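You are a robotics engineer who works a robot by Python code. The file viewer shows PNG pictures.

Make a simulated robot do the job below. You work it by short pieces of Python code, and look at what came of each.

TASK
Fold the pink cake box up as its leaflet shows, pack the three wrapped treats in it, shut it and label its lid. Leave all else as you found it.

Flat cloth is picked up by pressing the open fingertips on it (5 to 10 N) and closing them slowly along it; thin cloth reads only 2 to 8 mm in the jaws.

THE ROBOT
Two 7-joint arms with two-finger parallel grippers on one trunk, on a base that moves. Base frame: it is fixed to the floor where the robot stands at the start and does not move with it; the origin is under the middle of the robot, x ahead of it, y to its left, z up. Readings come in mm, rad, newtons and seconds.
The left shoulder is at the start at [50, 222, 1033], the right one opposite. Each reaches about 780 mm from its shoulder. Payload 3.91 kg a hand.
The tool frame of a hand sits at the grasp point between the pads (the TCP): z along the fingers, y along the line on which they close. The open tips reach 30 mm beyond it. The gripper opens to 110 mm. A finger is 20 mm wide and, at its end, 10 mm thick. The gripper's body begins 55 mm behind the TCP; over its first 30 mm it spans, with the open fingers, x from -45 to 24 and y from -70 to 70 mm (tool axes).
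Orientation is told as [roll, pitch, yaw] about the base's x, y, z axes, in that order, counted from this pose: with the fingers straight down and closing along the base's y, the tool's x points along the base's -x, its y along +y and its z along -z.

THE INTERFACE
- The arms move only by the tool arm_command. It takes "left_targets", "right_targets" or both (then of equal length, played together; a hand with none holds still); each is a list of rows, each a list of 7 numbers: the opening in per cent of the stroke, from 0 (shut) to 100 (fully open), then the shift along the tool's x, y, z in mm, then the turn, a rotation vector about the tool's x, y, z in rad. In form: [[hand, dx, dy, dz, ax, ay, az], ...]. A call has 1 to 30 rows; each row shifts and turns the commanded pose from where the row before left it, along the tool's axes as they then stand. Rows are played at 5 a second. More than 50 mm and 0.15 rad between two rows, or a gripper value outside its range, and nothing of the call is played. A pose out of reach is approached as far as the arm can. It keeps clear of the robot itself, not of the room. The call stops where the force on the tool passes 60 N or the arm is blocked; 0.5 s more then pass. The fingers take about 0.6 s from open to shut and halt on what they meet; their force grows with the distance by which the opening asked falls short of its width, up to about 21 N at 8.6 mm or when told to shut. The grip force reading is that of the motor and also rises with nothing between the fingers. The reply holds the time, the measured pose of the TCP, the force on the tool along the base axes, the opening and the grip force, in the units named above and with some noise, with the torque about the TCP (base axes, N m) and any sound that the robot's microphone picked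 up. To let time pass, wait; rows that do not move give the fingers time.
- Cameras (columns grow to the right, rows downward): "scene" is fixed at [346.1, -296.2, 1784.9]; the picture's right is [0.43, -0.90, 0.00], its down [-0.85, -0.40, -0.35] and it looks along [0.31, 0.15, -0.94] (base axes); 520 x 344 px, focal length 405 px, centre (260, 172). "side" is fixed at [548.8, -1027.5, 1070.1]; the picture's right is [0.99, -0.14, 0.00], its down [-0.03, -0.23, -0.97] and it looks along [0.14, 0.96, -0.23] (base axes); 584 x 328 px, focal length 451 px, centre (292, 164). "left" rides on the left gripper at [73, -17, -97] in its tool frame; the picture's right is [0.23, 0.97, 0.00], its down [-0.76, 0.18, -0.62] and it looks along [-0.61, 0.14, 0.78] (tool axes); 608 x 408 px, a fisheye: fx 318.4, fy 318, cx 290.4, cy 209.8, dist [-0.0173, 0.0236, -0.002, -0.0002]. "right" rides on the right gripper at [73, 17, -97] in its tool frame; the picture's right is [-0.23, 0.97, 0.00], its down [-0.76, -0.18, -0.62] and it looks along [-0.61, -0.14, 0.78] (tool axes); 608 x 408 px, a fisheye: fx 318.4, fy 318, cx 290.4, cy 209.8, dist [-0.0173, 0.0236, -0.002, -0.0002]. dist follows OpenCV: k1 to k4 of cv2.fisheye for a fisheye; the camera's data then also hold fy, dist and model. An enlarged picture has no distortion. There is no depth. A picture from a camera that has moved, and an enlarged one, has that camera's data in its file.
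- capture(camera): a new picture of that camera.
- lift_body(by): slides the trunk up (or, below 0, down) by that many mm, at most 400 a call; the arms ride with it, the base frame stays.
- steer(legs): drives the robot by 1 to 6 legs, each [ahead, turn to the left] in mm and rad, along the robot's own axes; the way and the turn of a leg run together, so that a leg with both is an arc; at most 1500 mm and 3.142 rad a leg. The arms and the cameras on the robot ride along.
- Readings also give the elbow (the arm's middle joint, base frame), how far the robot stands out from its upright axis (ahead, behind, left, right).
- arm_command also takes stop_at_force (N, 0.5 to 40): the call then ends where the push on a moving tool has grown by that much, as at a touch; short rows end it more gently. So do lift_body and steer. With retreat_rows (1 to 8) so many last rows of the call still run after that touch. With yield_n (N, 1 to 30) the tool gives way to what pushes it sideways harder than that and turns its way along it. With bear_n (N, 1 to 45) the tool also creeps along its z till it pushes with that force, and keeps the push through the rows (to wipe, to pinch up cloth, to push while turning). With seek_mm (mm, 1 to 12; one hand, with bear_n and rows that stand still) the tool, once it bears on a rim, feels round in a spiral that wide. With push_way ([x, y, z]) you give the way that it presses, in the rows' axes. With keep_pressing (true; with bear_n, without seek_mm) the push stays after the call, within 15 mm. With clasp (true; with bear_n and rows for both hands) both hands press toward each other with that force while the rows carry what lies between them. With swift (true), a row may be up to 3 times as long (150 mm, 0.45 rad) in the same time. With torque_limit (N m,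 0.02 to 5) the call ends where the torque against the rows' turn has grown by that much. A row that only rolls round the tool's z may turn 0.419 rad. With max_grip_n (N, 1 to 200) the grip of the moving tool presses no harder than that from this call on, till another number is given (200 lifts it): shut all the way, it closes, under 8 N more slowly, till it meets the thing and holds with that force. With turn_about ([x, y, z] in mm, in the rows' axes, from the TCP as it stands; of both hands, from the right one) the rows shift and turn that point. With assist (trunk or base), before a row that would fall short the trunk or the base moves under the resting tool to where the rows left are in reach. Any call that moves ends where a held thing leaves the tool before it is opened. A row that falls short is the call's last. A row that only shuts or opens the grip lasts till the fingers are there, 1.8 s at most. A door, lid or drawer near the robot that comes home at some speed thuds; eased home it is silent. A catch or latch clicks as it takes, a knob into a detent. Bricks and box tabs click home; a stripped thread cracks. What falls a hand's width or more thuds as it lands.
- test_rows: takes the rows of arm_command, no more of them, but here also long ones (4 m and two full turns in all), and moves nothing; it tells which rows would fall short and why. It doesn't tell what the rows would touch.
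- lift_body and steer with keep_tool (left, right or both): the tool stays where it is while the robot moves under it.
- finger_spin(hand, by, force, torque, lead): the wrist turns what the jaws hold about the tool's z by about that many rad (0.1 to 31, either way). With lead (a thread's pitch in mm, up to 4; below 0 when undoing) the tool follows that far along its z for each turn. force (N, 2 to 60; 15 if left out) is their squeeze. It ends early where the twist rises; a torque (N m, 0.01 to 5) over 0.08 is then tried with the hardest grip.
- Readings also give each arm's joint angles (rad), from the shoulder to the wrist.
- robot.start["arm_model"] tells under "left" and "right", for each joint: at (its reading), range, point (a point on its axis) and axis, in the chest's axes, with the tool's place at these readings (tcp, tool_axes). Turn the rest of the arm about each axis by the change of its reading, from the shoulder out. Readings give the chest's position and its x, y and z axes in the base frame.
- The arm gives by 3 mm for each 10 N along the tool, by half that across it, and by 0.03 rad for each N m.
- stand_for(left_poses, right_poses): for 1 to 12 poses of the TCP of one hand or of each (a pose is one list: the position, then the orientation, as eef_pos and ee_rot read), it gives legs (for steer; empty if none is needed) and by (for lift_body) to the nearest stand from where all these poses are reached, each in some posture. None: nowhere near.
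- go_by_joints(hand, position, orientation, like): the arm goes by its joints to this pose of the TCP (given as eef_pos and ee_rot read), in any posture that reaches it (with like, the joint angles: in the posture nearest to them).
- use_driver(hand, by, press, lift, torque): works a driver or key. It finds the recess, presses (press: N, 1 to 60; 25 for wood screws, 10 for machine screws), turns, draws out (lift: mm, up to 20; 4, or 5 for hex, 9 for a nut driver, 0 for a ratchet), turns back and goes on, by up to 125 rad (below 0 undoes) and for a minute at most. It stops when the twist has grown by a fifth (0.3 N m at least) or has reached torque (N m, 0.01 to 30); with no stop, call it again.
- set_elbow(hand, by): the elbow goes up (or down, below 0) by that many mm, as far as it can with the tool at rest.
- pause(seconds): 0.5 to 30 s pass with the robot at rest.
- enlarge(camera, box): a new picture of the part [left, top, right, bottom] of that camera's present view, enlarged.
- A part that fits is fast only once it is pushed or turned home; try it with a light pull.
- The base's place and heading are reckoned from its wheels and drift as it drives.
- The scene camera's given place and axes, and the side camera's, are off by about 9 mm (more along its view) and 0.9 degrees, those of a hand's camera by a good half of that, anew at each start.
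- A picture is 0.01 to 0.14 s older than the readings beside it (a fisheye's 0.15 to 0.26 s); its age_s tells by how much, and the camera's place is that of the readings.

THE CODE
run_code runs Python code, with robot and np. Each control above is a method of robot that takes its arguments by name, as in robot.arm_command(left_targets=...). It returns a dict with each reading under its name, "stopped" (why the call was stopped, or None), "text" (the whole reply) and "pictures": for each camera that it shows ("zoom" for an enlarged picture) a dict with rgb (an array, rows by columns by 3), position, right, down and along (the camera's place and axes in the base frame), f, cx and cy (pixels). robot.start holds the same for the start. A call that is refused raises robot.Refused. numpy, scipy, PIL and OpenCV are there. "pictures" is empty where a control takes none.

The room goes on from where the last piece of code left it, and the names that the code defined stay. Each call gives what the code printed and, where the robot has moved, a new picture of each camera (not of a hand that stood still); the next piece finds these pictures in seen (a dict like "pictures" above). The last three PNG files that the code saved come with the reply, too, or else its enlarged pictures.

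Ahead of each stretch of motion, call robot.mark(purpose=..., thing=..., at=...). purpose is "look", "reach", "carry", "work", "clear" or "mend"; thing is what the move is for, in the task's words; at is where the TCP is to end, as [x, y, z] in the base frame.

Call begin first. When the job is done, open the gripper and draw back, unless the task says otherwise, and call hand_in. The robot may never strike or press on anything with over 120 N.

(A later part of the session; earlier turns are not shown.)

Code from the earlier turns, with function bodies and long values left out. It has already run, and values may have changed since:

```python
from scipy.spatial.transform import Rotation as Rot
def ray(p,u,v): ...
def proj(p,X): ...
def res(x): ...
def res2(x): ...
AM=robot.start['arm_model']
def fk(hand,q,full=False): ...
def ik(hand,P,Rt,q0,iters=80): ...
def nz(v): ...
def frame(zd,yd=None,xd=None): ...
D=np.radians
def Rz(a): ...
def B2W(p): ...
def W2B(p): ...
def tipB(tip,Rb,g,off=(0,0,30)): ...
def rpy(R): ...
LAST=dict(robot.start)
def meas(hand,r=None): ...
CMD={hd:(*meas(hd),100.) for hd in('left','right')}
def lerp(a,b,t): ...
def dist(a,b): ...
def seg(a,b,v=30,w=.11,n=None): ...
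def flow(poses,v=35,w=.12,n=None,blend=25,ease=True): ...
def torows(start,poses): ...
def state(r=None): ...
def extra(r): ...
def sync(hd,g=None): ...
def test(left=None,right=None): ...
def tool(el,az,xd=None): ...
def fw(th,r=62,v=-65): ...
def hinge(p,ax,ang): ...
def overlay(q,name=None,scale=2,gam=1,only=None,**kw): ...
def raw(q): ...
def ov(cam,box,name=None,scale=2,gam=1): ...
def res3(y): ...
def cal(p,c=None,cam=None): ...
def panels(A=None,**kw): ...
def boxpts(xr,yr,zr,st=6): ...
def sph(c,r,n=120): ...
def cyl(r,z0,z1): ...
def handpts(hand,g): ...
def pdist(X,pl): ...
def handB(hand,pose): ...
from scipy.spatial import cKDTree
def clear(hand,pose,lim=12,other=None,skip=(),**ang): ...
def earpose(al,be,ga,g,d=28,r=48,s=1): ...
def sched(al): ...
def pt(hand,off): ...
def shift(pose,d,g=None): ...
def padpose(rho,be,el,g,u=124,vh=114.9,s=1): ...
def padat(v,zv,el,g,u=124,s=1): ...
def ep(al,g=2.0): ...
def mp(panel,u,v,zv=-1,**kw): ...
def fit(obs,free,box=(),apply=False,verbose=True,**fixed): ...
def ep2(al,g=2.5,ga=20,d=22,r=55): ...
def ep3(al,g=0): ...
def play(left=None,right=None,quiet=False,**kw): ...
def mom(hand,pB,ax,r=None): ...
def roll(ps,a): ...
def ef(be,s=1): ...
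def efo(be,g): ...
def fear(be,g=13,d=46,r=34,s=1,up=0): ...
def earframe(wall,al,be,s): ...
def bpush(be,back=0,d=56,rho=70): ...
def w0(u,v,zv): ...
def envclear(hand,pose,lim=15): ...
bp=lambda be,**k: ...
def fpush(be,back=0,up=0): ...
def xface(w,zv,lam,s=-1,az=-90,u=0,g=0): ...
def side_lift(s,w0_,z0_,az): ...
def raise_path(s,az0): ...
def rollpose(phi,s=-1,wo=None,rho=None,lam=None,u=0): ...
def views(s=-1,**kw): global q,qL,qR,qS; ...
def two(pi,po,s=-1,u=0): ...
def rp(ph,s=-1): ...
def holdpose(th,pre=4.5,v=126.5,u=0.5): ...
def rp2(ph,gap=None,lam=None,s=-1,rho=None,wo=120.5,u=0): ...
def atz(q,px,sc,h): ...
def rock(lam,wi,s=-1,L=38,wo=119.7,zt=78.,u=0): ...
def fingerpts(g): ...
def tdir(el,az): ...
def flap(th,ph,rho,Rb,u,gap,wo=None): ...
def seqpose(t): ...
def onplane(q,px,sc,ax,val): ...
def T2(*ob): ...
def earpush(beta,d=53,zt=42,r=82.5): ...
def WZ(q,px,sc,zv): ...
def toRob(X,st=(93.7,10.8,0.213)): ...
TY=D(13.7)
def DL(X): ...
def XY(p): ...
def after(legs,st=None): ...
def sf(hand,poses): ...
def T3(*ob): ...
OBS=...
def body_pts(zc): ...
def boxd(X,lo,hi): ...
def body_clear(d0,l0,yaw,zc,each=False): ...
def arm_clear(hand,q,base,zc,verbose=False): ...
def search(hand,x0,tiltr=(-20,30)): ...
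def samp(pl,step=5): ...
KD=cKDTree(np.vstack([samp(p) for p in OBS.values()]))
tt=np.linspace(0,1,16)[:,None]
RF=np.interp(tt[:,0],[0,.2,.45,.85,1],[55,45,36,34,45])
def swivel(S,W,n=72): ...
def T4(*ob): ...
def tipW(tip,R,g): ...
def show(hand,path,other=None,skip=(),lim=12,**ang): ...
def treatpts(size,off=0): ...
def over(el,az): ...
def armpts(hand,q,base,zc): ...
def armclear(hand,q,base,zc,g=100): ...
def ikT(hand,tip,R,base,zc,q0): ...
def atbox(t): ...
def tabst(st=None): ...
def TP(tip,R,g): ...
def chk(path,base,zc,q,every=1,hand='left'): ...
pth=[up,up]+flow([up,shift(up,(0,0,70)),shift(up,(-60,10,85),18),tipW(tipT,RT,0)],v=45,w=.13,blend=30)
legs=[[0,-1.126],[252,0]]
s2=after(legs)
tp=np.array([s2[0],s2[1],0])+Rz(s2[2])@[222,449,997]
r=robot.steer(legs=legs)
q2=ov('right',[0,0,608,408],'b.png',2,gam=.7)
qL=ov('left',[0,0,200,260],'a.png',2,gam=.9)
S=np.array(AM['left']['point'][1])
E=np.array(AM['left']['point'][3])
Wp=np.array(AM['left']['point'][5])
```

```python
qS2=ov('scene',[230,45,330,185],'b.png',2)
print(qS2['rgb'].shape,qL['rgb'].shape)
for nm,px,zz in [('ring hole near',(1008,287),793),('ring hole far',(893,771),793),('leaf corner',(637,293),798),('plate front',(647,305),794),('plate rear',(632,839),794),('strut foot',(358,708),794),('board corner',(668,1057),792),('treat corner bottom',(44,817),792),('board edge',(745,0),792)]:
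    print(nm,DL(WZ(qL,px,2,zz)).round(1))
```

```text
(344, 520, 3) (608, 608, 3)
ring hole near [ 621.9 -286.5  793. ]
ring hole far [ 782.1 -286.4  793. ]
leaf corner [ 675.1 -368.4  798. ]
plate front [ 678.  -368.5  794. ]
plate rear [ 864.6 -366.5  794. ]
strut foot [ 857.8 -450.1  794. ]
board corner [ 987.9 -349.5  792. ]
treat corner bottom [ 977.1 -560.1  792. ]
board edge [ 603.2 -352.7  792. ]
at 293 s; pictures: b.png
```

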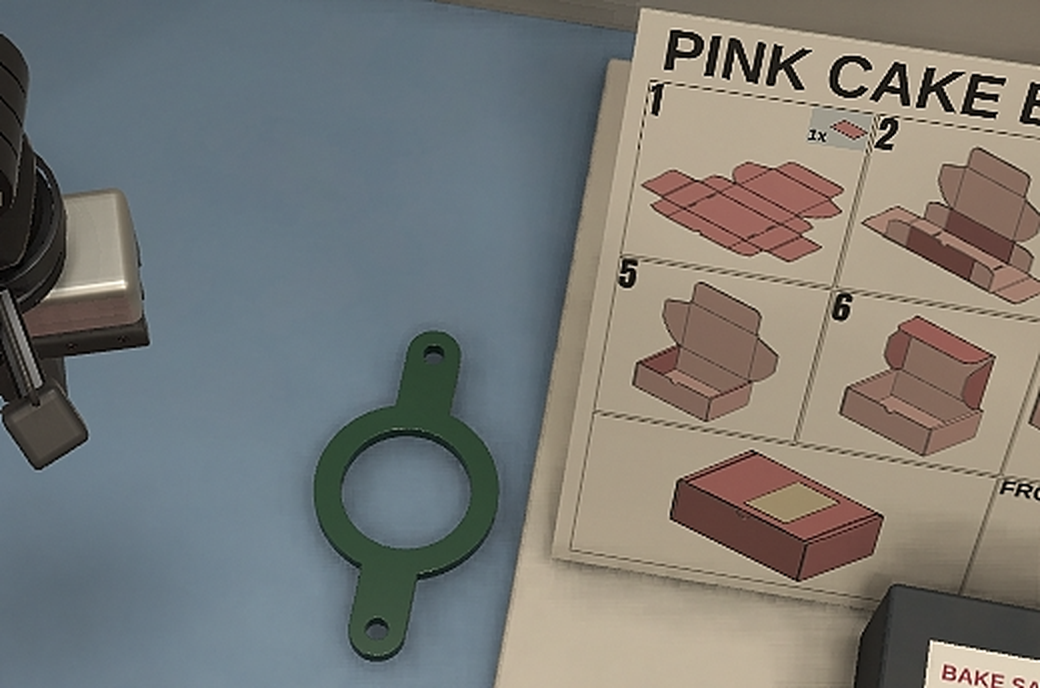

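```python
for nm,a,b in [('ring near',(1008,287),(377,629)),('ring far',(893,771),(434,353)),('leaf corner',(637,293),(553,557)),('board corner',(668,1057),(607,60))]:
    print(nm,T3((qL,a,2),(qS2,b,2)),DL(WZ(qS2,b,2,792)).round(1),DL(WZ(qS2,b,2,788)).round(1),DL(WZ(qL,a,2,788)).round(1))
L1_,L2_=298.3,288.7
HPc={}
def geo(tip,R,g,S,phi,det=False):
    "clearances with the elbow at swivel phi (0 = level, to the left; + = up)"
    P=np.array(tip,float)-30*R[:,2]; Wr=P-190*R[:,2]; ax=Wr-S; L=np.linalg.norm(ax); ax=ax/L
    if L>584: return ({'reach':584-L},None,L) 
    a=(L*L+L1_**2-L2_**2)/(2*L); rad=np.sqrt(L1_**2-a*a); e1=nz(np.cross([0,0,1],ax)); e2=np.cross(ax,e1)
    E=S+a*ax+rad*(np.cos(phi)*e1+np.sin(phi)*e2)
    parts={'upper':(S+(E-S)*tt,np.full(16,52.)),'fore':(E+(Wr-E)*tt,RF),'neck':(Wr+(P-105*R[:,2]-Wr)*tt[::3],np.full(6,42.))}
    if round(g) not in HPc: HPc[round(g)]=handpts('left',round(g))
    for k,v in HPc[round(g)].items():
        if k!='wrist': parts[k]=(v[::2]@R.T+P,0)
    out={}
    for k,(X,rd) in parts.items():
        out[k+'/leaf']=(KD.query(X)[0]-rd-3).min(); out[k+'/wall']=(1028-X[:,0]-rd).min()
        if k[0]!='f' or k=='fore': out[k+'/board']=(X[:,2]-rd-792).min()
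    return out,E,L
def top(o,n=3): return {k:round(v) for k,v in sorted(o.items(),key=lambda kv:kv[1])[:n]}
for tipl in (-606,-595,-585):
  for el in (24,28):
    best=[]
    for ls in range(-330,-130,20):
        for zs in (900,950,1000,1050):
            o,E,L=geo((938,tipl,801),over(el,-80),100,np.array([357.,ls,zs]),0)
            o2={k:v for k,v in o.items() if k!='body/board'}
            best.append((min(o2.values()),ls,zs,round(L),top(o)))
    best.sort(key=lambda b:-b[0]); print(tipl,el,best[:2])
```

```text
ring near (array([ 622.5, -287. ,  792.1]), array([0.4, 0.4])) [ 622.9 -287.2  792. ] [ 624.4 -286.8  788. ] [ 622.8 -288.2  788. ]
ring far (array([ 786.9, -287.3,  789.4]), array([2., 2.])) [ 787.6 -286.8  792. ] [ 789.7 -286.5  788. ] [ 785.6 -288.1  788. ]
leaf corner (array([ 677.5, -370.8,  794.9]), array([1.3, 1.3])) [ 680.1 -370.9  792. ] [ 681.8 -370.9  788. ] [ 678.7 -374.7  788. ]
board corner (array([ 998.2, -352.1,  786.1]), array([1.8, 1.8])) [ 995.5 -351.   792. ] [ 998.5 -350.9  788. ] [ 993.4 -351.7  788. ]
-606 24 [(np.float64(9.613157928128814), -270, 900, 563, {'body/board': 7, 'fore/leaf': 10, 'neck/board': 22}), (np.float64(9.588564630680807), -250, 900, 569, {'body/board': 7, 'fore/leaf': 10, 'neck/board': 22})]
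-606 28 [(np.float64(0.9049824650748803), -270, 900, 566, {'fore/leaf': 1, 'body/board': 15, 'f-/wall': 23}), (np.float64(0.25507984975374853), -250, 900, 572, {'fore/leaf': 0, 'body/board': 15, 'f-/wall': 23})]
-595 24 [(np.float64(17.506423473198517), -270, 900, 561, {'body/board': 7, 'body/leaf': 18, 'fore/leaf': 18}), (np.float64(17.506423473198517), -250, 900, 566, {'body/board': 7, 'body/leaf': 18, 'fore/leaf': 19})]
-595 28 [(np.float64(9.925906934357023), -250, 900, 568, {'fore/leaf': 10, 'body/board': 15, 'body/leaf': 20}), (np.float64(9.781370757822629), -270, 900, 563, {'fore/leaf': 10, 'body/board': 15, 'body/leaf': 20})]
-585 24 [(np.float64(7.614391849776444), -330, 900, 549, {'body/board': 7, 'body/leaf': 8, 'fore/leaf': 18}), (np.float64(7.614391849776444), -330, 950, 552, {'body/board': 7, 'body/leaf': 8, 'fore/leaf': 13})]
-585 28 [(np.float64(10.34881187380587), -330, 900, 551, {'body/leaf': 10, 'fore/leaf': 10, 'body/board': 15}), (np.float64(10.34881187380587), -310, 900, 554, {'body/leaf': 10, 'fore/leaf': 14, 'body/board': 15})]
at 293 s; pictures: none, as the robot has not moved
```

```python
def onl(q,px,sc,l):
    o,d=ray(q,px[0]/sc-.5,px[1]/sc-.5); o,d=DL(o),DL(d); return o+d*(l-o[1])/d[1]
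for px in [(358,708),(240,717),(115,727)]: print(onl(qL,px,2,-452).round(1),onl(qL,px,2,-449).round(1))
for px in [(637,293),(300,570),(0,812)]: print('edge',onl(qL,px,2,-369).round(1))
qR=q2
print('other table foot',DL(WZ(qR,(418,512),2,0)).round(),DL(WZ(qR,(45,497),2,0)).round())
from scipy.optimize import minimize
def Rr_(el,az,ro): return over(el,az)@Rz(D(ro))
def sc_(x,tl,g,S,fix={}):
    o,E,L=geo((x[0],tl,x[1]),Rr_(x[2],x[3],x[4]),g,S,0)
    v=np.array(list(o.values())+[575-L+15]); return -(-np.log(np.exp(-v/3).sum())*3),o,L
S_=np.array([357.,-260,920])
for tl,g in [(-350,0),(-420,0),(-470,0),(-510,0),(-540,30),(-560,70),(-580,100),(-595,100)]:
    x0=np.array([935,835,30,-80,0.])
    f=lambda x: sc_(x,tl,g,S_)[0]+.002*(x[4]**2)+.001*(x[1]-830)**2+.005*(x[2]-27)**2
    s=minimize(f,x0,method='Nelder-Mead',options=dict(maxfev=350,initial_simplex=np.vstack([x0,x0+np.diag([10,10,5,5,10])])))
    _,o,L=sc_(s.x,tl,g,S_); print(tl,g,s.x.round(),round(L),top(o,4))
```

```text
[ 859.9 -452.   791.8] [ 856.7 -449.   795.2]
[ 849.1 -452.   827.8] [ 846.  -449.   830.8]
[ 840.2 -452.   858.1] [ 837.2 -449.   860.8]
edge [ 675.4 -369.   797.1]
edge [ 733.1 -369.   892.8]
edge [ 767.5 -369.   951.2]
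other table foot [-612. -936.    0.] [-1866.  -941.     0.]
-350 0 [880. 863.  32. -81.   5.] 506 {'upper/board': 76, 'body/board': 82, 'body/leaf': 82, 'cam/leaf': 91}
-420 0 [919. 862.  24. -76.   4.] 514 {'body/leaf': 65, 'body/wall': 65, 'body/board': 67, 'f+/leaf': 69}
-470 0 [915. 893.  12. -82.   0.] 530 {'body/leaf': 57, 'body/wall': 59, 'f+/leaf': 59, 'f-/leaf': 73}
-510 0 [940. 900.  27. -77.  10.] 548 {'body/leaf': 38, 'body/wall': 39, 'fore/leaf': 47, 'neck/leaf': 51}
-540 30 [947. 887.  21. -74. -31.] 541 {'body/leaf': 37, 'cam/wall': 38, 'fore/leaf': 40, 'body/wall': 40}
-560 70 [949. 871.  19. -73. -37.] 541 {'body/leaf': 33, 'cam/wall': 34, 'fore/leaf': 34, 'f-/wall': 40}
-580 100 [940. 862.  16. -78. -37.] 551 {'fore/leaf': 30, 'body/leaf': 31, 'cam/wall': 33, 'f-/wall': 34}
-595 100 [938. 863.  12. -79. -31.] 552 {'fore/leaf': 27, 'body/leaf': 30, 'neck/leaf': 30, 'f-/wall': 31}
at 293 s; pictures: none, as the robot has not moved
```

```python
OBS['strutL']=np.array([[690,-452,792],[865,-452,792],[800,-452,1000.]])
KD=cKDTree(np.vstack([samp(np.array(v,float),4) for v in OBS.values()]))
b1=tabst(); b3=(b1[0],-214,D(-90))
ENT=TP((890,-325,1095),over(52,-86),0)
p1=flow([CMD['left'],TP((770,-210,1060),Rz(D(40))@tool(90,19),0),ENT],v=45,w=.13,blend=60)
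test(left=p1)
q,w=chk(p1,b1,1149,np.array(LAST['left_joint angles']),3)
for t in (.33,.66,1): q,w=chk([ENT],(b1[0],b1[1],b1[2]+(b3[2]-b1[2])*t),1149,q)
for t in (.5,1): q,w=chk([ENT],(b1[0],b1[1]+(b3[1]-b1[1])*t,b3[2]),1149,q)
way=[TP((890,-325,867),over(52,-86),0),TP((920,-420,875),over(30,-80),0),TP((938,-510,880),over(22,-78),0),TP((942,-570,862),over(20,-79),90),TP((938,-592,830),over(24,-80),100),TP((938,-592,802),over(25,-80),100)]
q,w=chk(flow(way,v=30,blend=30),b3,921,q)
```

```text
left 14 every row is in reach
[ 645. -147.  977.] 0 [ 0.96  2.08 -0.99  2.21  1.81 -1.43  1.77] 0.0 0.3 elb [ 568.  130. 1232.] wr [ 644. -147. 1197.] 299 {'body/box': 171, 'fore/box': 185, 'f+/box': 186}
[ 717. -183. 1025.] 0 [ 0.46  2.05 -0.52  1.84  1.98 -1.45  1.94] 0.0 0.52 elb [ 591.   75. 1272.] wr [ 717. -183. 1245.] 387 {'body/leaf': 156, 'f-/leaf': 187, 'neck/leaf': 194}
[ 782. -223. 1063.] 0 [ 0.05  2.   -0.11  1.44  2.05 -1.53  2.1 ] 0.0 0.48 elb [ 616.   26. 1271.] wr [ 786. -207. 1282.] 468 {'f-/leaf': 135, 'body/leaf': 137, 'f+/leaf': 142}
[ 831. -271. 1077.] 0 [-0.23  1.87  0.28  1.16  2.07 -1.48  2.2 ] 0.0 0.53 elb [ 636.    6. 1235.] wr [ 837. -196. 1283.] 512 {'f-/leaf': 89, 'f+/leaf': 90, 'body/wall': 124}
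[ 881. -317. 1092.] 0 [-0.6   1.87  0.62  0.91  2.22 -1.31  2.27] 0.0 0.55 elb [ 645.  -22. 1223.] wr [ 875. -190. 1271.] 544 {'f+/leaf': 73, 'f-/leaf': 79, 'body/wall': 83}
[ 890. -325. 1095.] 0 [-0.65  1.88  0.67  0.87  2.26 -1.27  2.28] 0.0 0.5 elb [ 647.  -27. 1221.] wr [ 881. -190. 1268.] 548 {'body/wall': 75, 'f+/leaf': 76, 'f-/leaf': 83}
[ 890. -325. 1095.] 0 [-0.06  1.63  0.44  0.95  1.87 -1.45  2.36] 0.0 0.56 elb [ 654.  -37. 1174.] wr [ 881. -190. 1268.] 539 {'body/wall': 75, 'f+/leaf': 76, 'f-/leaf': 83}
[ 890. -325. 1095.] 0 [-0.19  1.4   1.12  0.98  1.36 -1.75  2.35] 0.0 0.25 elb [ 657.  -89. 1116.] wr [ 881. -190. 1268.] 535 {'body/wall': 75, 'f+/leaf': 76, 'f-/leaf': 83}
[ 890. -325. 1095.] 0 [-0.36  1.33  1.62  0.97  1.08 -1.92  2.24] 0.0 0.08 elb [ 652. -138. 1100.] wr [ 881. -190. 1268.] 537 {'body/wall': 75, 'f+/leaf': 76, 'f-/leaf': 83}
[ 890. -325. 1095.] 0 [-0.53  1.29  1.9   0.97  1.03 -2.01  2.16] 1.7 0.0 elb [ 649. -173. 1097.] wr [ 881. -190. 1268.] 536 {'body/wall': 74, 'f+/leaf': 77, 'f-/leaf': 84}
[ 890. -325. 1095.] 0 [-0.87  1.23  2.19  0.93  1.11 -2.01  2.09] 5.5 0.0 elb [ 644. -192. 1103.] wr [ 881. -190. 1268.] 541 {'body/wall': 72, 'f+/leaf': 79, 'f-/leaf': 87}
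[ 894. -339.  868.] 0 [-0.72  1.24  2.12  0.94  1.06 -2.01  2.1 ] 2.9 0.0 elb [ 645. -204.  868.] wr [ 882. -195. 1034.] 540 {'fore/board': 21, 'upper/board': 24, 'body/wall': 70}
[ 903. -366.  870.] 0 [-0.54  1.24  2.    0.96  1.08 -1.94  2.14] 0.0 0.06 elb [ 645. -216.  856.] wr [ 884. -205. 1019.] 538 {'fore/board': 9, 'upper/board': 12, 'body/wall': 66}
[ 911. -394.  872.] 0 [-0.47  1.21  1.89  0.98  1.17 -1.82  2.18] 0.0 0.18 elb [ 643. -219.  846.] wr [ 885. -218. 1002.] 536 {'fore/board': -1, 'upper/board': 2, 'body/wall': 60}
[ 920. -421.  875.] 0 [-0.38  1.18  1.78  1.    1.25 -1.7   2.21] 0.0 0.31 elb [ 641. -225.  834.] wr [ 887. -233.  985.] 533 {'fore/board': -13, 'upper/board': -10, 'body/wall': 55}
[ 926. -449.  877.] 0 [-0.29  1.19  1.66  0.99  1.26 -1.62  2.22] 0.0 0.39 elb [ 641. -236.  832.] wr [ 890. -258.  978.] 535 {'fore/board': -15, 'upper/board': -12, 'body/wall': 51}
[ 932. -478.  878.] 0 [-0.19  1.19  1.54  0.97  1.28 -1.53  2.23] 0.0 0.48 elb [ 642. -247.  831.] wr [ 892. -282.  971.] 537 {'fore/board': -16, 'upper/board': -13, 'body/leaf': 39}
[ 937. -507.  879.] 0 [-0.09  1.2   1.41  0.94  1.31 -1.44  2.23] 0.0 0.57 elb [ 642. -259.  831.] wr [ 895. -307.  962.] 540 {'fore/board': -16, 'upper/board': -13, 'body/leaf': 23}
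[ 940. -534.  873.] 37 [-0.01  1.21  1.27  0.89  1.34 -1.36  2.21] 0.0 0.64 elb [ 643. -270.  834.] wr [ 898. -333.  952.] 546 {'fore/board': -13, 'upper/board': -10, 'body/leaf': 16}
[ 941. -561.  864.] 78 [ 0.1   1.22  1.12  0.83  1.38 -1.29  2.18] 0.0 0.71 elb [ 643. -281.  836.] wr [ 901. -359.  940.] 552 {'fore/board': -11, 'upper/board': -8, 'body/leaf': 14}
[ 940. -582.  844.] 96 [ 0.19  1.22  0.97  0.77  1.39 -1.26  2.15] 0.0 0.74 elb [ 643. -292.  839.] wr [ 903. -382.  927.] 558 {'fore/board': -8, 'upper/board': -5, 'fore/leaf': 4}
[ 938. -592.  817.] 100 [ 0.25  1.2   0.9   0.73  1.36 -1.24  2.12] 0.0 0.7 elb [ 641. -299.  834.] wr [ 903. -395.  908.] 561 {'fore/board': -13, 'upper/board': -10, 'fore/leaf': -5}
[ 938. -592.  802.] 100 [ 0.26  1.18  0.91  0.73  1.33 -1.24  2.1 ] 0.0 0.69 elb [ 639. -302.  828.] wr [ 903. -396.  895.] 562 {'fore/board': -19, 'upper/board': -16, 'fore/leaf': -6}
at 293 s; pictures: scene, side
```

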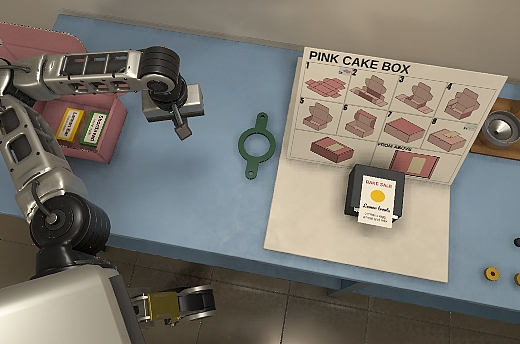

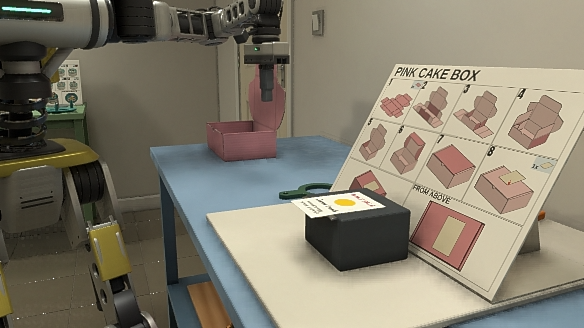

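```python
def ikm(hand,P,Rt,q0,iters=25,k=0.):
    rg=np.array(AM[hand]['range']);q=np.array(q0,float)
    for i in range(iters):
        p,R,pts,ax=fk(hand,q,True)
        e=np.r_[(P-p)/300,Rot.from_matrix(Rt@R.T).as_rotvec()]
        J=np.vstack([np.cross(ax,p-pts).T/300,ax.T])
        dq=J.T@np.linalg.solve(J@J.T+1e-3*np.eye(6),e); dq*=min(1,0.05/(np.abs(dq).max()+1e-9)); q=np.clip(q+dq,rg[:,0],rg[:,1])
        if np.abs(e).max()<1e-4: break
    p,R=fk(hand,q)
    return q,np.linalg.norm(P-p),np.linalg.norm(Rot.from_matrix(Rt@R.T).as_rotvec()),np.min(np.minimum(q-rg[:,0],rg[:,1]-q))
def ikT(hand,tip,R,base,zc,q0): return ikm(hand,(np.array(tip,float)-30*R[:,2]-[base[0],base[1],zc])@Rz(base[2]),Rz(base[2]).T@R,q0,60)
q,w=chk(pth,(93.6-4,-11.7,-.026),1150,np.array([1.363,.721,-1.569,.993,1.517,-1.377,.302]),50)
print('--')
q,w=chk(p1,b1,1149,np.array(LAST['left_joint angles']),4)
for t in (.33,.66,1): q,w=chk([ENT],(b1[0],b1[1],b1[2]+(b3[2]-b1[2])*t),1149,q)
for t in (.5,1): q,w=chk([ENT],(b1[0],b1[1]+(b3[1]-b1[1])*t,b3[2]),1149,q)
q,w=chk(flow(way,v=30,blend=30),b3,921,q)
```

```text
[657. 315. 825.] 24 [ 1.37  0.71 -1.57  0.99  1.52 -1.38  0.31] 0.0 0.63 elb [ 383.  383. 1102.] wr [ 658.  315. 1045.] 534 {'body/box': 42, 'neck/box': 48, 'fore/box': 51}
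[327. 431. 967.] 0 [ 1.59  2.   -1.44  2.25  1.66 -1.69  1.75] 0.0 0.27 elb [  47.  491. 1150.] wr [ 327.  431. 1187.] 289 {'body/board': 260, 'neck/board': 268, 'f-/box': 288}
--
[ 645. -147.  977.] 0 [ 1.64  1.96 -1.43  2.21  1.66 -1.74  1.82] 0.0 0.27 elb [ 583.  131. 1145.] wr [ 644. -147. 1197.] 299 {'fore/box': 130, 'upper/box': 133, 'body/box': 171}
[ 741. -196. 1041.] 0 [ 1.67  1.64 -1.29  1.7   1.61 -1.95  2.12] 0.0 0.06 elb [ 634.   51. 1154.] wr [ 741. -196. 1261.] 417 {'fore/box': 101, 'upper/box': 104, 'body/leaf': 143}
[ 815. -255. 1072.] 0 [ 1.71  1.45 -1.24  1.25  1.61 -1.82  2.25] 0.0 0.18 elb [ 650.   -1. 1163.] wr [ 821. -199. 1285.] 499 {'f-/leaf': 101, 'f+/leaf': 105, 'fore/box': 119}
[ 881. -317. 1092.] 0 [ 1.68  1.34 -1.19  0.91  1.72 -1.52  2.36] 0.0 0.48 elb [ 656.  -35. 1166.] wr [ 875. -190. 1271.] 544 {'f+/leaf': 73, 'f-/leaf': 79, 'body/wall': 83}
[ 890. -325. 1095.] 0 [ 1.68  1.32 -1.19  0.87  1.74 -1.48  2.38] 0.0 0.52 elb [ 656.  -39. 1166.] wr [ 881. -190. 1268.] 548 {'body/wall': 75, 'f+/leaf': 76, 'f-/leaf': 83}
[ 890. -325. 1095.] 0 [ 1.68  1.54 -1.17  0.95  1.74 -1.51  2.38] 0.0 0.5 elb [ 657.  -44. 1160.] wr [ 881. -190. 1268.] 539 {'body/wall': 75, 'f+/leaf': 76, 'f-/leaf': 83}
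[ 890. -325. 1095.] 0 [ 1.7   1.73 -1.15  0.98  1.73 -1.55  2.35] 0.0 0.45 elb [ 652.  -56. 1153.] wr [ 881. -190. 1268.] 535 {'body/wall': 75, 'f+/leaf': 76, 'f-/leaf': 83}
[ 890. -325. 1095.] 0 [ 1.7   1.91 -1.09  0.97  1.69 -1.61  2.3 ] 0.0 0.39 elb [ 645.  -75. 1147.] wr [ 881. -190. 1268.] 537 {'body/wall': 75, 'f+/leaf': 76, 'f-/leaf': 83}
[ 890. -325. 1095.] 0 [ 1.71  2.   -1.06  0.97  1.7  -1.68  2.23] 0.0 0.33 elb [ 636. -102. 1144.] wr [ 881. -190. 1268.] 536 {'body/wall': 75, 'f+/leaf': 76, 'f-/leaf': 83}
[ 890. -325. 1095.] 0 [ 1.7   2.08 -1.01  0.93  1.71 -1.75  2.14] 0.0 0.26 elb [ 626. -134. 1143.] wr [ 881. -190. 1268.] 541 {'body/wall': 75, 'f+/leaf': 76, 'f-/leaf': 83}
[ 894. -339.  868.] 0 [ 1.74  2.07 -1.04  0.94  1.72 -1.7   2.16] 0.0 0.3 elb [ 627. -137.  909.] wr [ 882. -195. 1034.] 540 {'fore/board': 62, 'upper/board': 65, 'body/wall': 72}
[ 903. -366.  870.] 0 [ 1.84  2.06 -1.11  0.96  1.75 -1.61  2.19] 0.0 0.4 elb [ 629. -143.  897.] wr [ 884. -205. 1019.] 538 {'fore/board': 50, 'upper/board': 53, 'body/wall': 66}
[ 911. -394.  872.] 0 [ 1.94  2.05 -1.19  0.98  1.79 -1.5   2.21] 0.0 0.51 elb [ 631. -149.  885.] wr [ 885. -218. 1002.] 536 {'fore/board': 38, 'upper/board': 41, 'body/wall': 60}
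[ 920. -421.  875.] 0 [ 2.03  2.04 -1.28  1.    1.83 -1.38  2.22] 0.0 0.52 elb [ 632. -156.  873.] wr [ 887. -233.  985.] 533 {'fore/board': 26, 'upper/board': 29, 'body/wall': 55}
[ 926. -449.  877.] 0 [ 2.08  2.   -1.36  0.99  1.85 -1.3   2.23] 0.0 0.56 elb [ 636. -168.  872.] wr [ 890. -258.  978.] 535 {'fore/board': 25, 'upper/board': 28, 'body/wall': 51}
[ 932. -478.  878.] 0 [ 2.13  1.96 -1.44  0.97  1.88 -1.22  2.23] 0.0 0.6 elb [ 640. -181.  873.] wr [ 892. -282.  971.] 537 {'fore/board': 26, 'upper/board': 29, 'body/leaf': 39}
[ 937. -507.  879.] 0 [ 2.18  1.92 -1.53  0.94  1.93 -1.13  2.21] 0.0 0.64 elb [ 644. -195.  874.] wr [ 895. -307.  962.] 540 {'body/leaf': 23, 'fore/board': 27, 'upper/board': 30}
[ 940. -534.  873.] 37 [ 2.22  1.87 -1.65  0.89  1.99 -1.06  2.18] 0.0 0.7 elb [ 648. -210.  878.] wr [ 898. -333.  952.] 546 {'body/leaf': 16, 'fore/board': 31, 'upper/board': 34}
[ 941. -561.  864.] 78 [ 2.27  1.82 -1.79  0.83  2.09 -1.    2.12] 0.0 0.7 elb [ 651. -226.  883.] wr [ 901. -359.  940.] 552 {'body/leaf': 14, 'f-/wall': 33, 'fore/board': 36}
[ 940. -582.  844.] 96 [ 2.29  1.76 -1.93  0.77  2.19 -0.95  2.08] 0.0 0.63 elb [ 654. -240.  891.] wr [ 903. -382.  927.] 558 {'body/leaf': 12, 'fore/leaf': 24, 'f-/wall': 25}
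[ 938. -592.  817.] 100 [ 2.3   1.73 -2.08  0.73  2.31 -0.92  2.02] 0.0 0.48 elb [ 655. -249.  894.] wr [ 903. -395.  908.] 561 {'body/leaf': 18, 'fore/leaf': 18, 'body/board': 24}
[ 938. -592.  802.] 100 [ 2.31  1.73 -2.15  0.73  2.37 -0.9   1.98] 0.0 0.41 elb [ 654. -249.  893.] wr [ 903. -396.  895.] 562 {'body/board': 10, 'body/leaf': 18, 'fore/leaf': 19}
at 293 s; pictures: none, as the robot has not moved
```

```python
ENT=TP((890,-320,1075),over(52,-86),0)
p1=flow([CMD['left'],TP((790,-215,1035),over(72,-112),0),ENT],v=45,w=.13,blend=60)
q,w=chk(p1,b1,1149,np.array(LAST['left_joint angles']),3)
robot.mark(purpose='reach',thing='third wrapped treat',at=ENT[0].round().tolist())
r=play(left=p1); print(DL(LAST['left_elbow']).round())
if not r['stopped']:
    turn=D(-91)-tabst()[2]
    r=robot.steer(legs=[[0,float(turn)],[108,0]],keep_tool='left'); LAST.update(r); sync('left'); sync('right'); extra(r)
    print(r['stopped'],LAST['robot x, y, heading'],LAST['chest position'],np.round(tabst()[:2],1),np.degrees(tabst()[2])); state()
    print('tip',DL(CMD['left'][0]+30*CMD['left'][1][:,2]).round(1),'elbow',DL(LAST['left_elbow']).round())
```

```text
[ 644. -146.  973.] 0 [ 1.64  1.98 -1.45  2.21  1.67 -1.72  1.8 ] 0.0 0.29 elb [ 580.  134. 1145.] wr [ 646. -142. 1193.] 299 {'fore/box': 133, 'upper/box': 136, 'body/box': 167}
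[ 707. -176. 1000.] 0 [ 1.66  1.85 -1.41  1.87  1.75 -1.73  1.96] 0.0 0.28 elb [ 604.  104. 1146.] wr [ 725. -148. 1218.] 380 {'fore/box': 112, 'upper/box': 115, 'body/leaf': 166}
[ 771. -206. 1027.] 0 [ 1.69  1.7  -1.37  1.51  1.78 -1.73  2.12] 0.0 0.28 elb [ 627.   65. 1151.] wr [ 796. -151. 1239.] 454 {'fore/box': 100, 'upper/box': 103, 'body/leaf': 145}
[ 835. -264. 1053.] 0 [ 1.71  1.53 -1.35  1.18  1.8  -1.59  2.26] 0.0 0.42 elb [ 645.   19. 1158.] wr [ 849. -164. 1249.] 509 {'f-/leaf': 93, 'f+/leaf': 94, 'fore/box': 108}
[ 890. -320. 1075.] 0 [ 1.71  1.37 -1.33  0.92  1.83 -1.41  2.36] 0.0 0.6 elb [ 655.  -26. 1164.] wr [ 881. -185. 1248.] 543 {'f+/leaf': 68, 'body/wall': 75, 'f-/leaf': 76}
left joints allow a turn about the tool's z of: [5.236, -0.524] | stops so far: 2, the hardest at 62 N
left tipB [ 228.9 -520.3  292.9] F_B [ 0.2  0.1 -0.6] T [-0.01, 0.0, 0.0] gap 0.0 gf 17.0 off cmd [-0.9 -0.3 -0.3] 0.004 q [1.712, 1.358, -1.337, 0.878, 1.836, -1.415, 2.339]
right tipB [-601.3 -707.4  135.3] F_B [-0.3  0.1  0.2] T [0.0, 0.01, 0.01] gap 55.4 gf 0.1 off cmd [0.  0.1 0. ] 0.0 q [1.464, 1.115, -1.508, 2.318, -1.714, 1.555, -1.836]
[ 650.  -30. 1166.]
stops so far: 2, the hardest at 62 N
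None [176.1, -173.7, -1.334] [177.7, -176.3, 1148.5] [ 130.  -210.5] -90.13256987045182
left tipB [ 228.5 -519.8  292.9] F_B [ 0.2  0.  -0.2] T [-0.01, -0.03, 0.04] gap 0.0 gf 17.0 off cmd [0. 0. 0.] 0.0 q [1.714, 2.11, -1.094, 0.93, 1.747, -1.702, 2.091]
right tipB [-753.4 -752.9  134.8] F_B [-0.1  0.6  0.6] T [-0.01, 0.0, 0.01] gap 55.4 gf 0.1 off cmd [0. 0. 0.] 0.0 q [1.459, 1.117, -1.501, 2.318, -1.712, 1.559, -1.833]
tip [ 888.5 -319.8 1074.7] elbow [ 617. -127. 1139.]
at 303 s; pictures: scene, right, left, side
```

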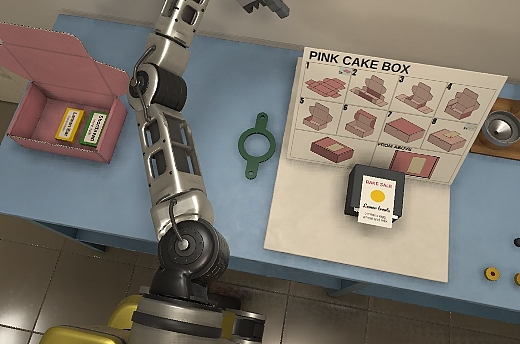

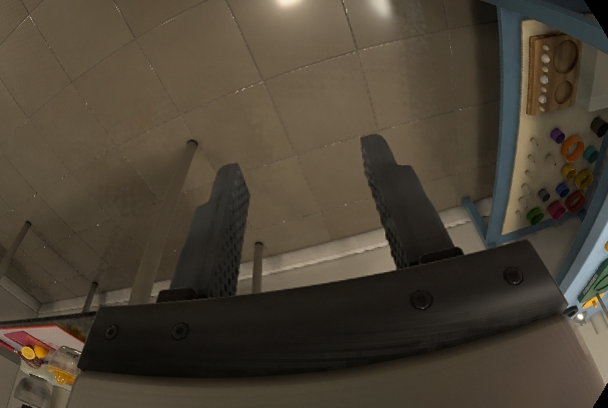

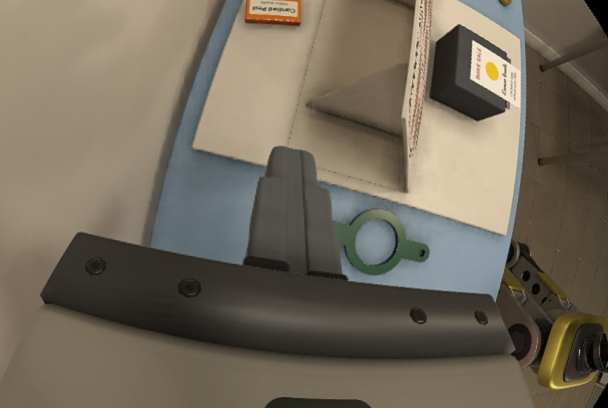

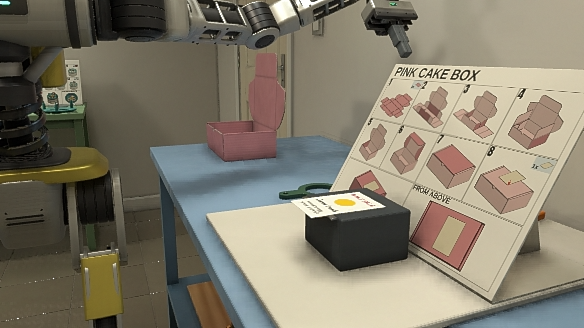

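```python
qA=ov('left',[215,0,335,60],'a.png',2); qB=ov('left',[140,0,450,290],'b.png',2); qC=ov('side',[340,0,440,80],'c.png',2)
```

```text
at 303 s; pictures: a.png, b.png, c.png
```

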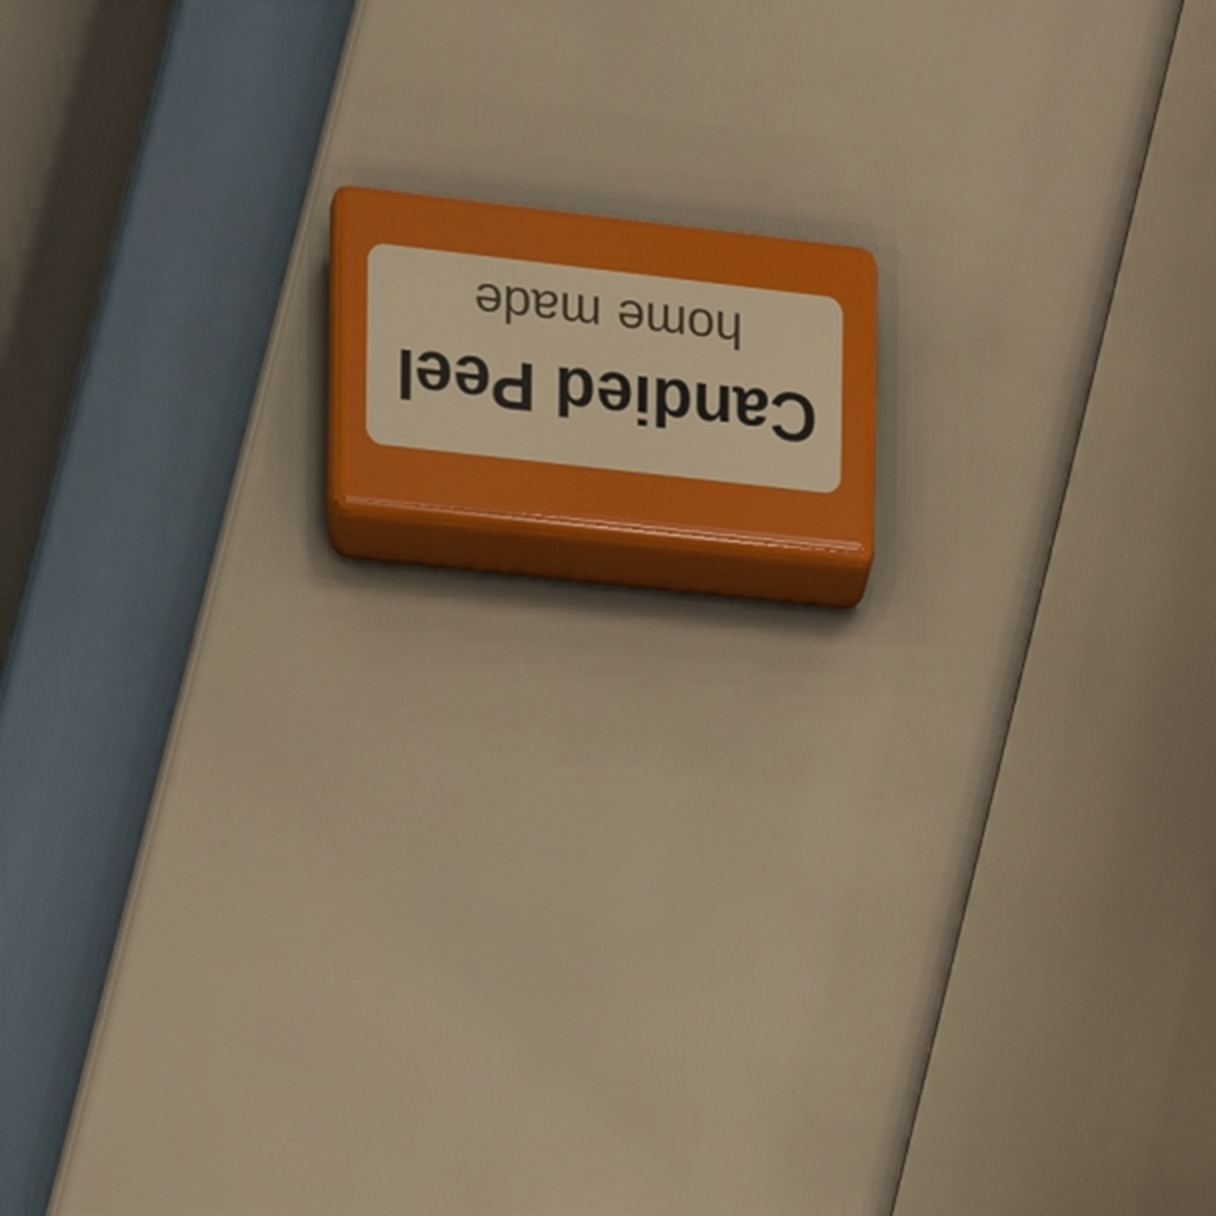

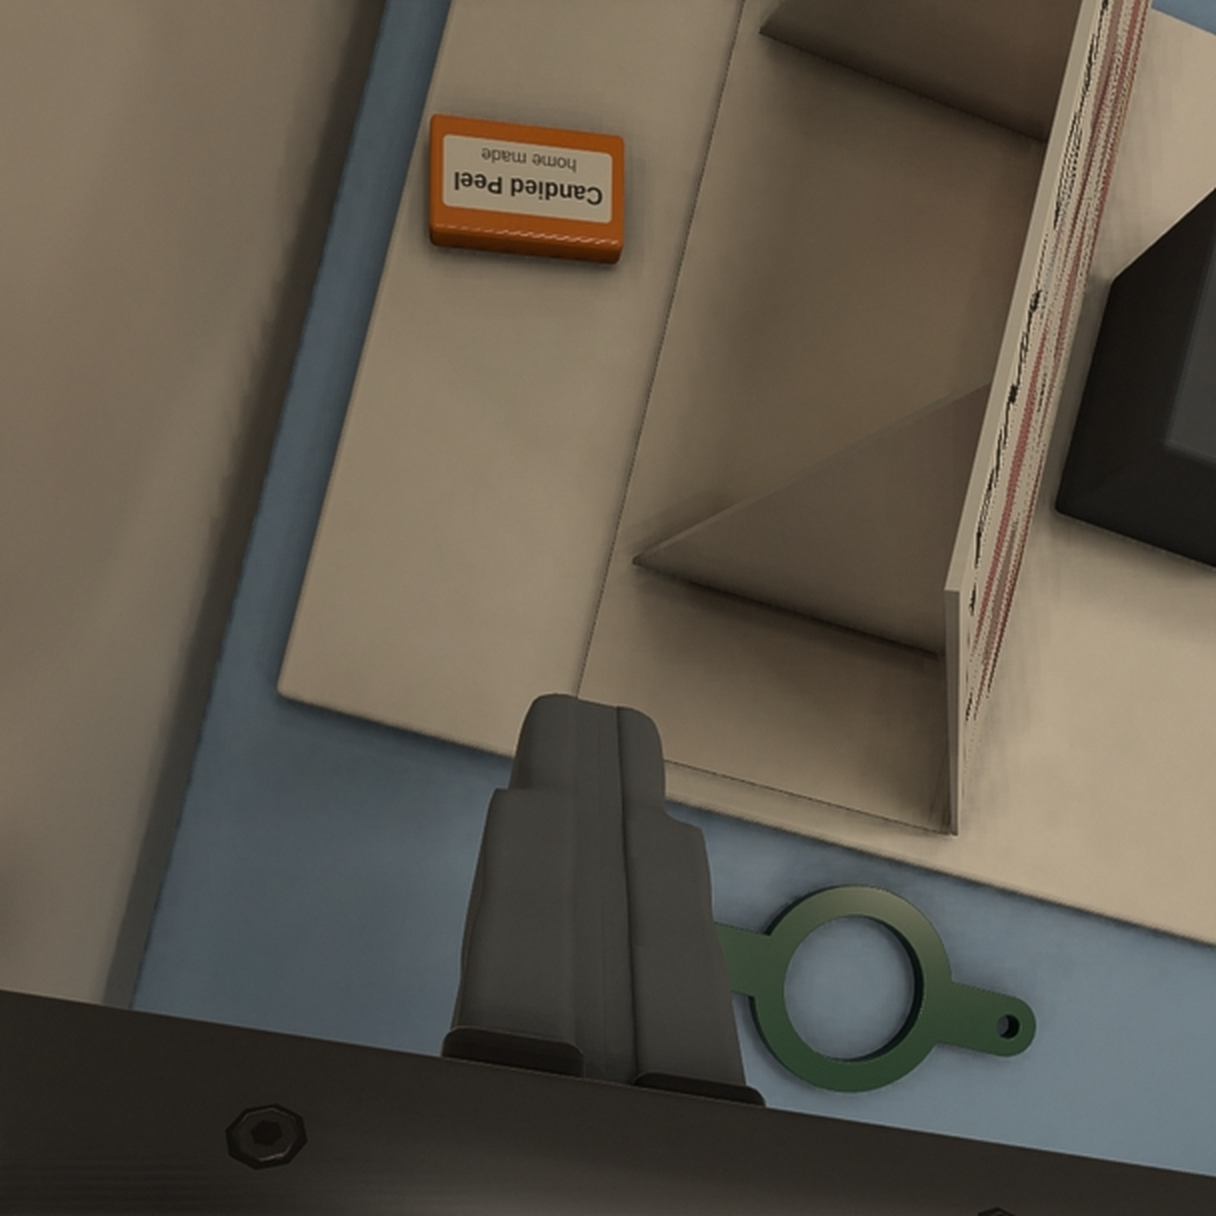

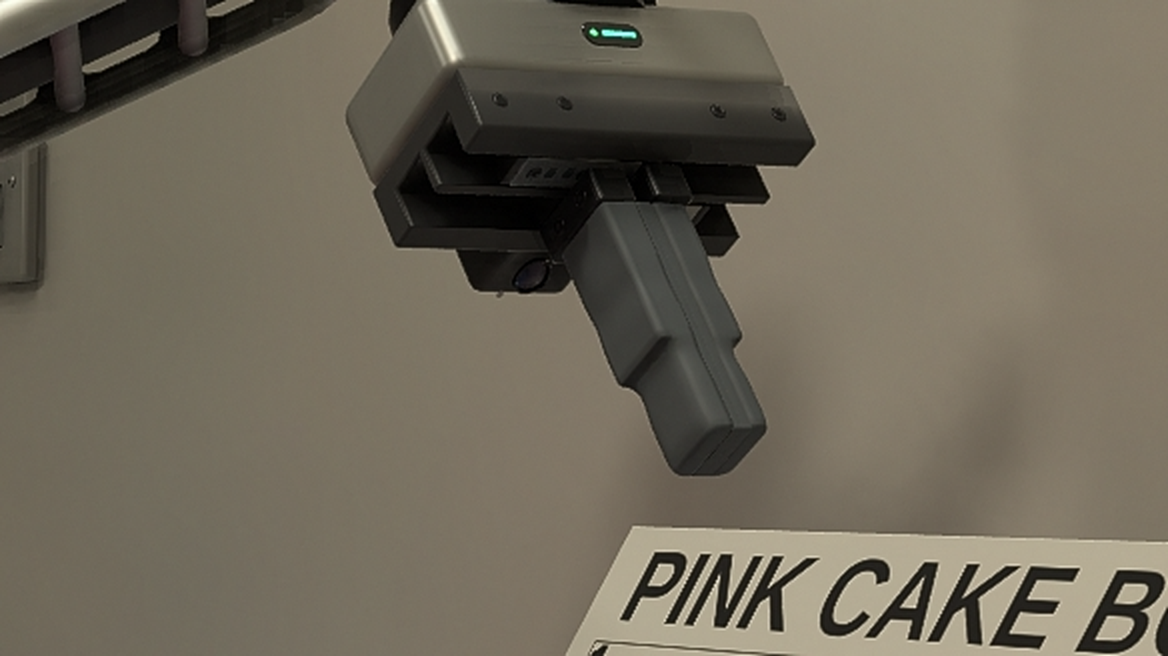

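```python
for zt in (806,808,810):
    C4=np.array([DL(WZ(qA,px,2,zt)) for px in [(331,184),(878,248),(874,562),(329,512)]])
    print(zt,C4[:,:2].round(1).tolist(),'len',np.linalg.norm(C4[0]-C4[1]).round(1),np.linalg.norm(C4[3]-C4[2]).round(1),'w',np.linalg.norm(C4[0]-C4[3]).round(1),'ang',np.degrees(np.arctan2(*(C4[3]-C4[2])[1::-1])).round(1),'c',C4.mean(0).round(1))
print('bottom',[DL(WZ(qA,px,2,792)).round(1).tolist() for px in [(333,556),(860,610)]])
for nm,px,zz in [('ring near',(1009,1025),792),('leaf corner',(957,834),798),('strut foot',(633,562),794),('strut front',(940,657),794),('board corner',(278,692),792),('plate',(578,695),794),('plate2',(742,0),794),('table back',(135,1005),780),('table back',(385,0),780),('wall shadow',(103,1000),780),('strutR',(760,31),794)]:
    print(nm,DL(WZ(qB,px,2,zz)).round(1))
print('leaf top',T3((qB,(957,591),2),(qC,(634,526),2)),DL(WZ(qB,(945,590),2,1056)).round(1))
for px in [(633,558),(800,475),(988,385)]: print('strut edge',onl(qB,px,2,-452).round(1))
print('tip in side',proj(qC,CMD['left'][0]+30*CMD['left'][1][:,2])*2)
```

```text
806 [[989.3, -608.7], [907.7, -628.6], [896.5, -581.5], [977.7, -561.0]] len 83.9 83.7 w 49.1 ang 14.2 c [ 942.8 -594.9  806. ]
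808 [[988.8, -607.2], [907.7, -627.0], [896.6, -580.1], [977.3, -559.7]] len 83.5 83.3 w 48.9 ang 14.2 c [ 942.6 -593.5  808. ]
810 [[988.4, -605.7], [907.7, -625.4], [896.6, -578.7], [976.9, -558.4]] len 83.1 82.9 w 48.6 ang 14.2 c [ 942.4 -592.1  810. ]
bottom [[978.0, -563.5, 792.0], [896.6, -582.9, 792.0]]
ring near [ 624.6 -291.5  792. ]
leaf corner [ 677.1 -373.5  798. ]
strut foot [ 857.7 -454.4  794. ]
strut front [ 704.3 -453.6  794. ]
board corner [ 993.9 -355.6  792. ]
plate [ 867.3 -389.3  794. ]
plate2 [ 871.7 -716.9  794. ]
table back [1022.1 -207.8  780. ]
table back [1026.  -670.1  780. ]
wall shadow [1035.5 -207.   780. ]
strutR [ 860.3 -706.5  794. ]
leaf top (array([ 825.2, -370.4, 1055.4]), array([0.1, 0.1])) [ 827.7 -369.7 1056. ]
strut edge [ 859.3 -452.   805.1]
strut edge [ 824.2 -452.   918.9]
strut edge [ 800.5 -452.   991.7]
tip in side [728.069 443.477]
at 303 s; pictures: none, as the robot has not moved
```

```python
OBS['strutL']=np.array([[690,-453,792],[863,-453,792],[800,-453,995.]])
OBS['leaflet']=np.array([[678,-371,792],[681,-792,792],[833,-792,1056],[828,-369,1056.]])
KD=cKDTree(np.vstack([samp(np.array(v,float),4) for v in OBS.values()]))
def basenow():
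    c=DL(LAST['chest position']); ax=np.array(LAST['chest axes'][0]); return (c[0],c[1],np.arctan2(ax[1],ax[0])-TY),c[2]
b3,zc0=basenow(); print(b3,zc0)
ORG=np.array([942.8,-595.5,799]); oa=np.array([np.cos(D(-75.8)),np.sin(D(-75.8)),0])
TG=ORG+oa*0; TG[2]=803
way=[TP((888.5,-320,871),over(52,-86),0),TP((925,-420,880),over(32,-80),0),TP((946,-510,885),over(23,-79),0),TP((950,-572,870),over(20,-79),60),TP((946,-595,838),over(22,-79),92),TP(TG,over(25,-78),92)]
pin=flow(way,v=30,blend=30)
q,w=chk(pin,b3,zc0-204,np.array(LAST['left_joint angles']))
```

```text
(np.float64(130.88971347221315), np.float64(-213.3702484114455), np.float64(-1.5747503997280488)) 1148.5
[ 894. -335.  872.] 0 [ 1.75  2.09 -1.11  0.93  1.76 -1.66  2.12] 0.0 0.35 elb [ 620. -133.  929.] wr [ 881. -191. 1038.] 542 {'body/wall': 72, 'body/leaf': 82, 'fore/board': 82}
[ 905. -365.  875.] 0 [ 1.83  2.07 -1.17  0.93  1.78 -1.57  2.14] 0.0 0.44 elb [ 624. -142.  920.] wr [ 885. -205. 1025.] 542 {'body/wall': 64, 'body/leaf': 69, 'fore/board': 73}
[ 915. -394.  877.] 0 [ 1.92  2.04 -1.24  0.92  1.82 -1.47  2.16] 0.0 0.53 elb [ 627. -153.  910.] wr [ 889. -221. 1010.] 542 {'body/wall': 56, 'fore/board': 63, 'body/leaf': 64}
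[ 925. -424.  880.] 0 [ 2.01  2.01 -1.32  0.92  1.86 -1.36  2.17] 0.0 0.55 elb [ 630. -163.  902.] wr [ 893. -239.  996.] 543 {'body/wall': 49, 'fore/board': 55, 'upper/board': 58}
[ 933. -453.  882.] 0 [ 2.06  1.97 -1.4   0.88  1.89 -1.29  2.15] 0.0 0.6 elb [ 635. -179.  902.] wr [ 898. -263.  988.] 547 {'body/wall': 43, 'fore/board': 55, 'upper/board': 58}
[ 940. -482.  883.] 0 [ 2.12  1.91 -1.49  0.84  1.93 -1.22  2.13] 0.0 0.65 elb [ 640. -195.  903.] wr [ 903. -288.  979.] 551 {'body/wall': 37, 'body/leaf': 46, 'fore/board': 56}
[ 945. -511.  884.] 1 [ 2.19  1.86 -1.6   0.78  2.01 -1.14  2.09] 0.0 0.7 elb [ 644. -212.  906.] wr [ 907. -313.  969.] 557 {'body/leaf': 32, 'body/wall': 32, 'fore/board': 59}
[ 948. -540.  878.] 29 [ 2.25  1.81 -1.75  0.73  2.11 -1.07  2.05] 0.0 0.7 elb [ 647. -228.  910.] wr [ 909. -339.  958.] 561 {'body/leaf': 27, 'body/wall': 30, 'fore/leaf': 45}
[ 949. -568.  869.] 58 [ 2.31  1.75 -1.94  0.67  2.26 -0.99  1.98] 0.0 0.6 elb [ 649. -245.  916.] wr [ 910. -365.  944.] 566 {'body/leaf': 23, 'fore/leaf': 28, 'body/wall': 29}
[ 947. -588.  847.] 83 [ 2.34  1.7  -2.15  0.64  2.43 -0.92  1.92] 0.0 0.41 elb [ 650. -257.  921.] wr [ 908. -387.  927.] 569 {'fore/leaf': 14, 'body/leaf': 21, 'f-/wall': 25}
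[ 944. -595.  818.] 92 [ 2.34  1.69 -2.31  0.64  2.55 -0.86  1.89] 0.0 0.26 elb [ 650. -261.  921.] wr [ 904. -398.  907.] 568 {'fore/leaf': 10, 'f-/wall': 23, 'body/leaf': 23}
[ 943. -596.  803.] 92 [ 2.34  1.69 -2.36  0.66  2.59 -0.83  1.88] 0.0 0.2 elb [ 650. -260.  920.] wr [ 901. -400.  896.] 567 {'fore/leaf': 10, 'body/board': 11, 'body/leaf': 24}
at 303 s; pictures: none, as the robot has not moved
```

```python
robot.mark(purpose='reach',thing='third wrapped treat',at=way[2][0].round().tolist())
r=robot.lift_body(by=-204); LAST.update(r); sync('left'); sync('right'); extra(r); print(r['stopped'],basenow(),DL(LAST['left_elbow']).round())
def tipT(hd='left'): P,R=meas(hd); return DL(P+30*R[:,2]).round(1)
print(tipT())
if not r['stopped']:
    pa=flow([CMD['left']]+way[1:3],v=30,blend=30)
    test(left=pa)
    r=play(left=pa); print(tipT(),'elbow',DL(LAST['left_elbow']).round(),basenow())
```

```text
stops so far: 2, the hardest at 62 N
None ((np.float64(130.40393891221433), np.float64(-213.25182933841268), np.float64(-1.5747503997280488)), np.float64(945.7)) [ 619. -128.  936.]
[ 889.3 -319.8  871.7]
left 8 every row is in reach
left joints allow a turn about the tool's z of: [5.061, -0.873] | stops so far: 2, the hardest at 62 N
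left tipB [ 285.4 -709.2  100. ] F_B [ 0.9  0.8 -0.2] T [0.01, 0.03, -0.01] gap 0.0 gf 16.5 off cmd [-0.7  0.7 -3.1] 0.004 q [2.173, 1.871, -1.597, 0.792, 2.016, -1.134, 2.094]
right tipB [-752.5 -752.6  -69.7] F_B [-1.3 -0.1  0.6] T [0.02, -0.03, 0.0] gap 55.4 gf 0.0 off cmd [-0.8 -0.1  0.2] 0.0 q [1.466, 1.117, -1.511, 2.32, -1.714, 1.553, -1.831]
[ 945.4 -509.2  881.8] elbow [ 642. -211.  905.] ((np.float64(130.40393891221433), np.float64(-213.25182933841268), np.float64(-1.5747503997280488)), np.float64(945.7))
at 308 s; pictures: scene, right, left, side
```

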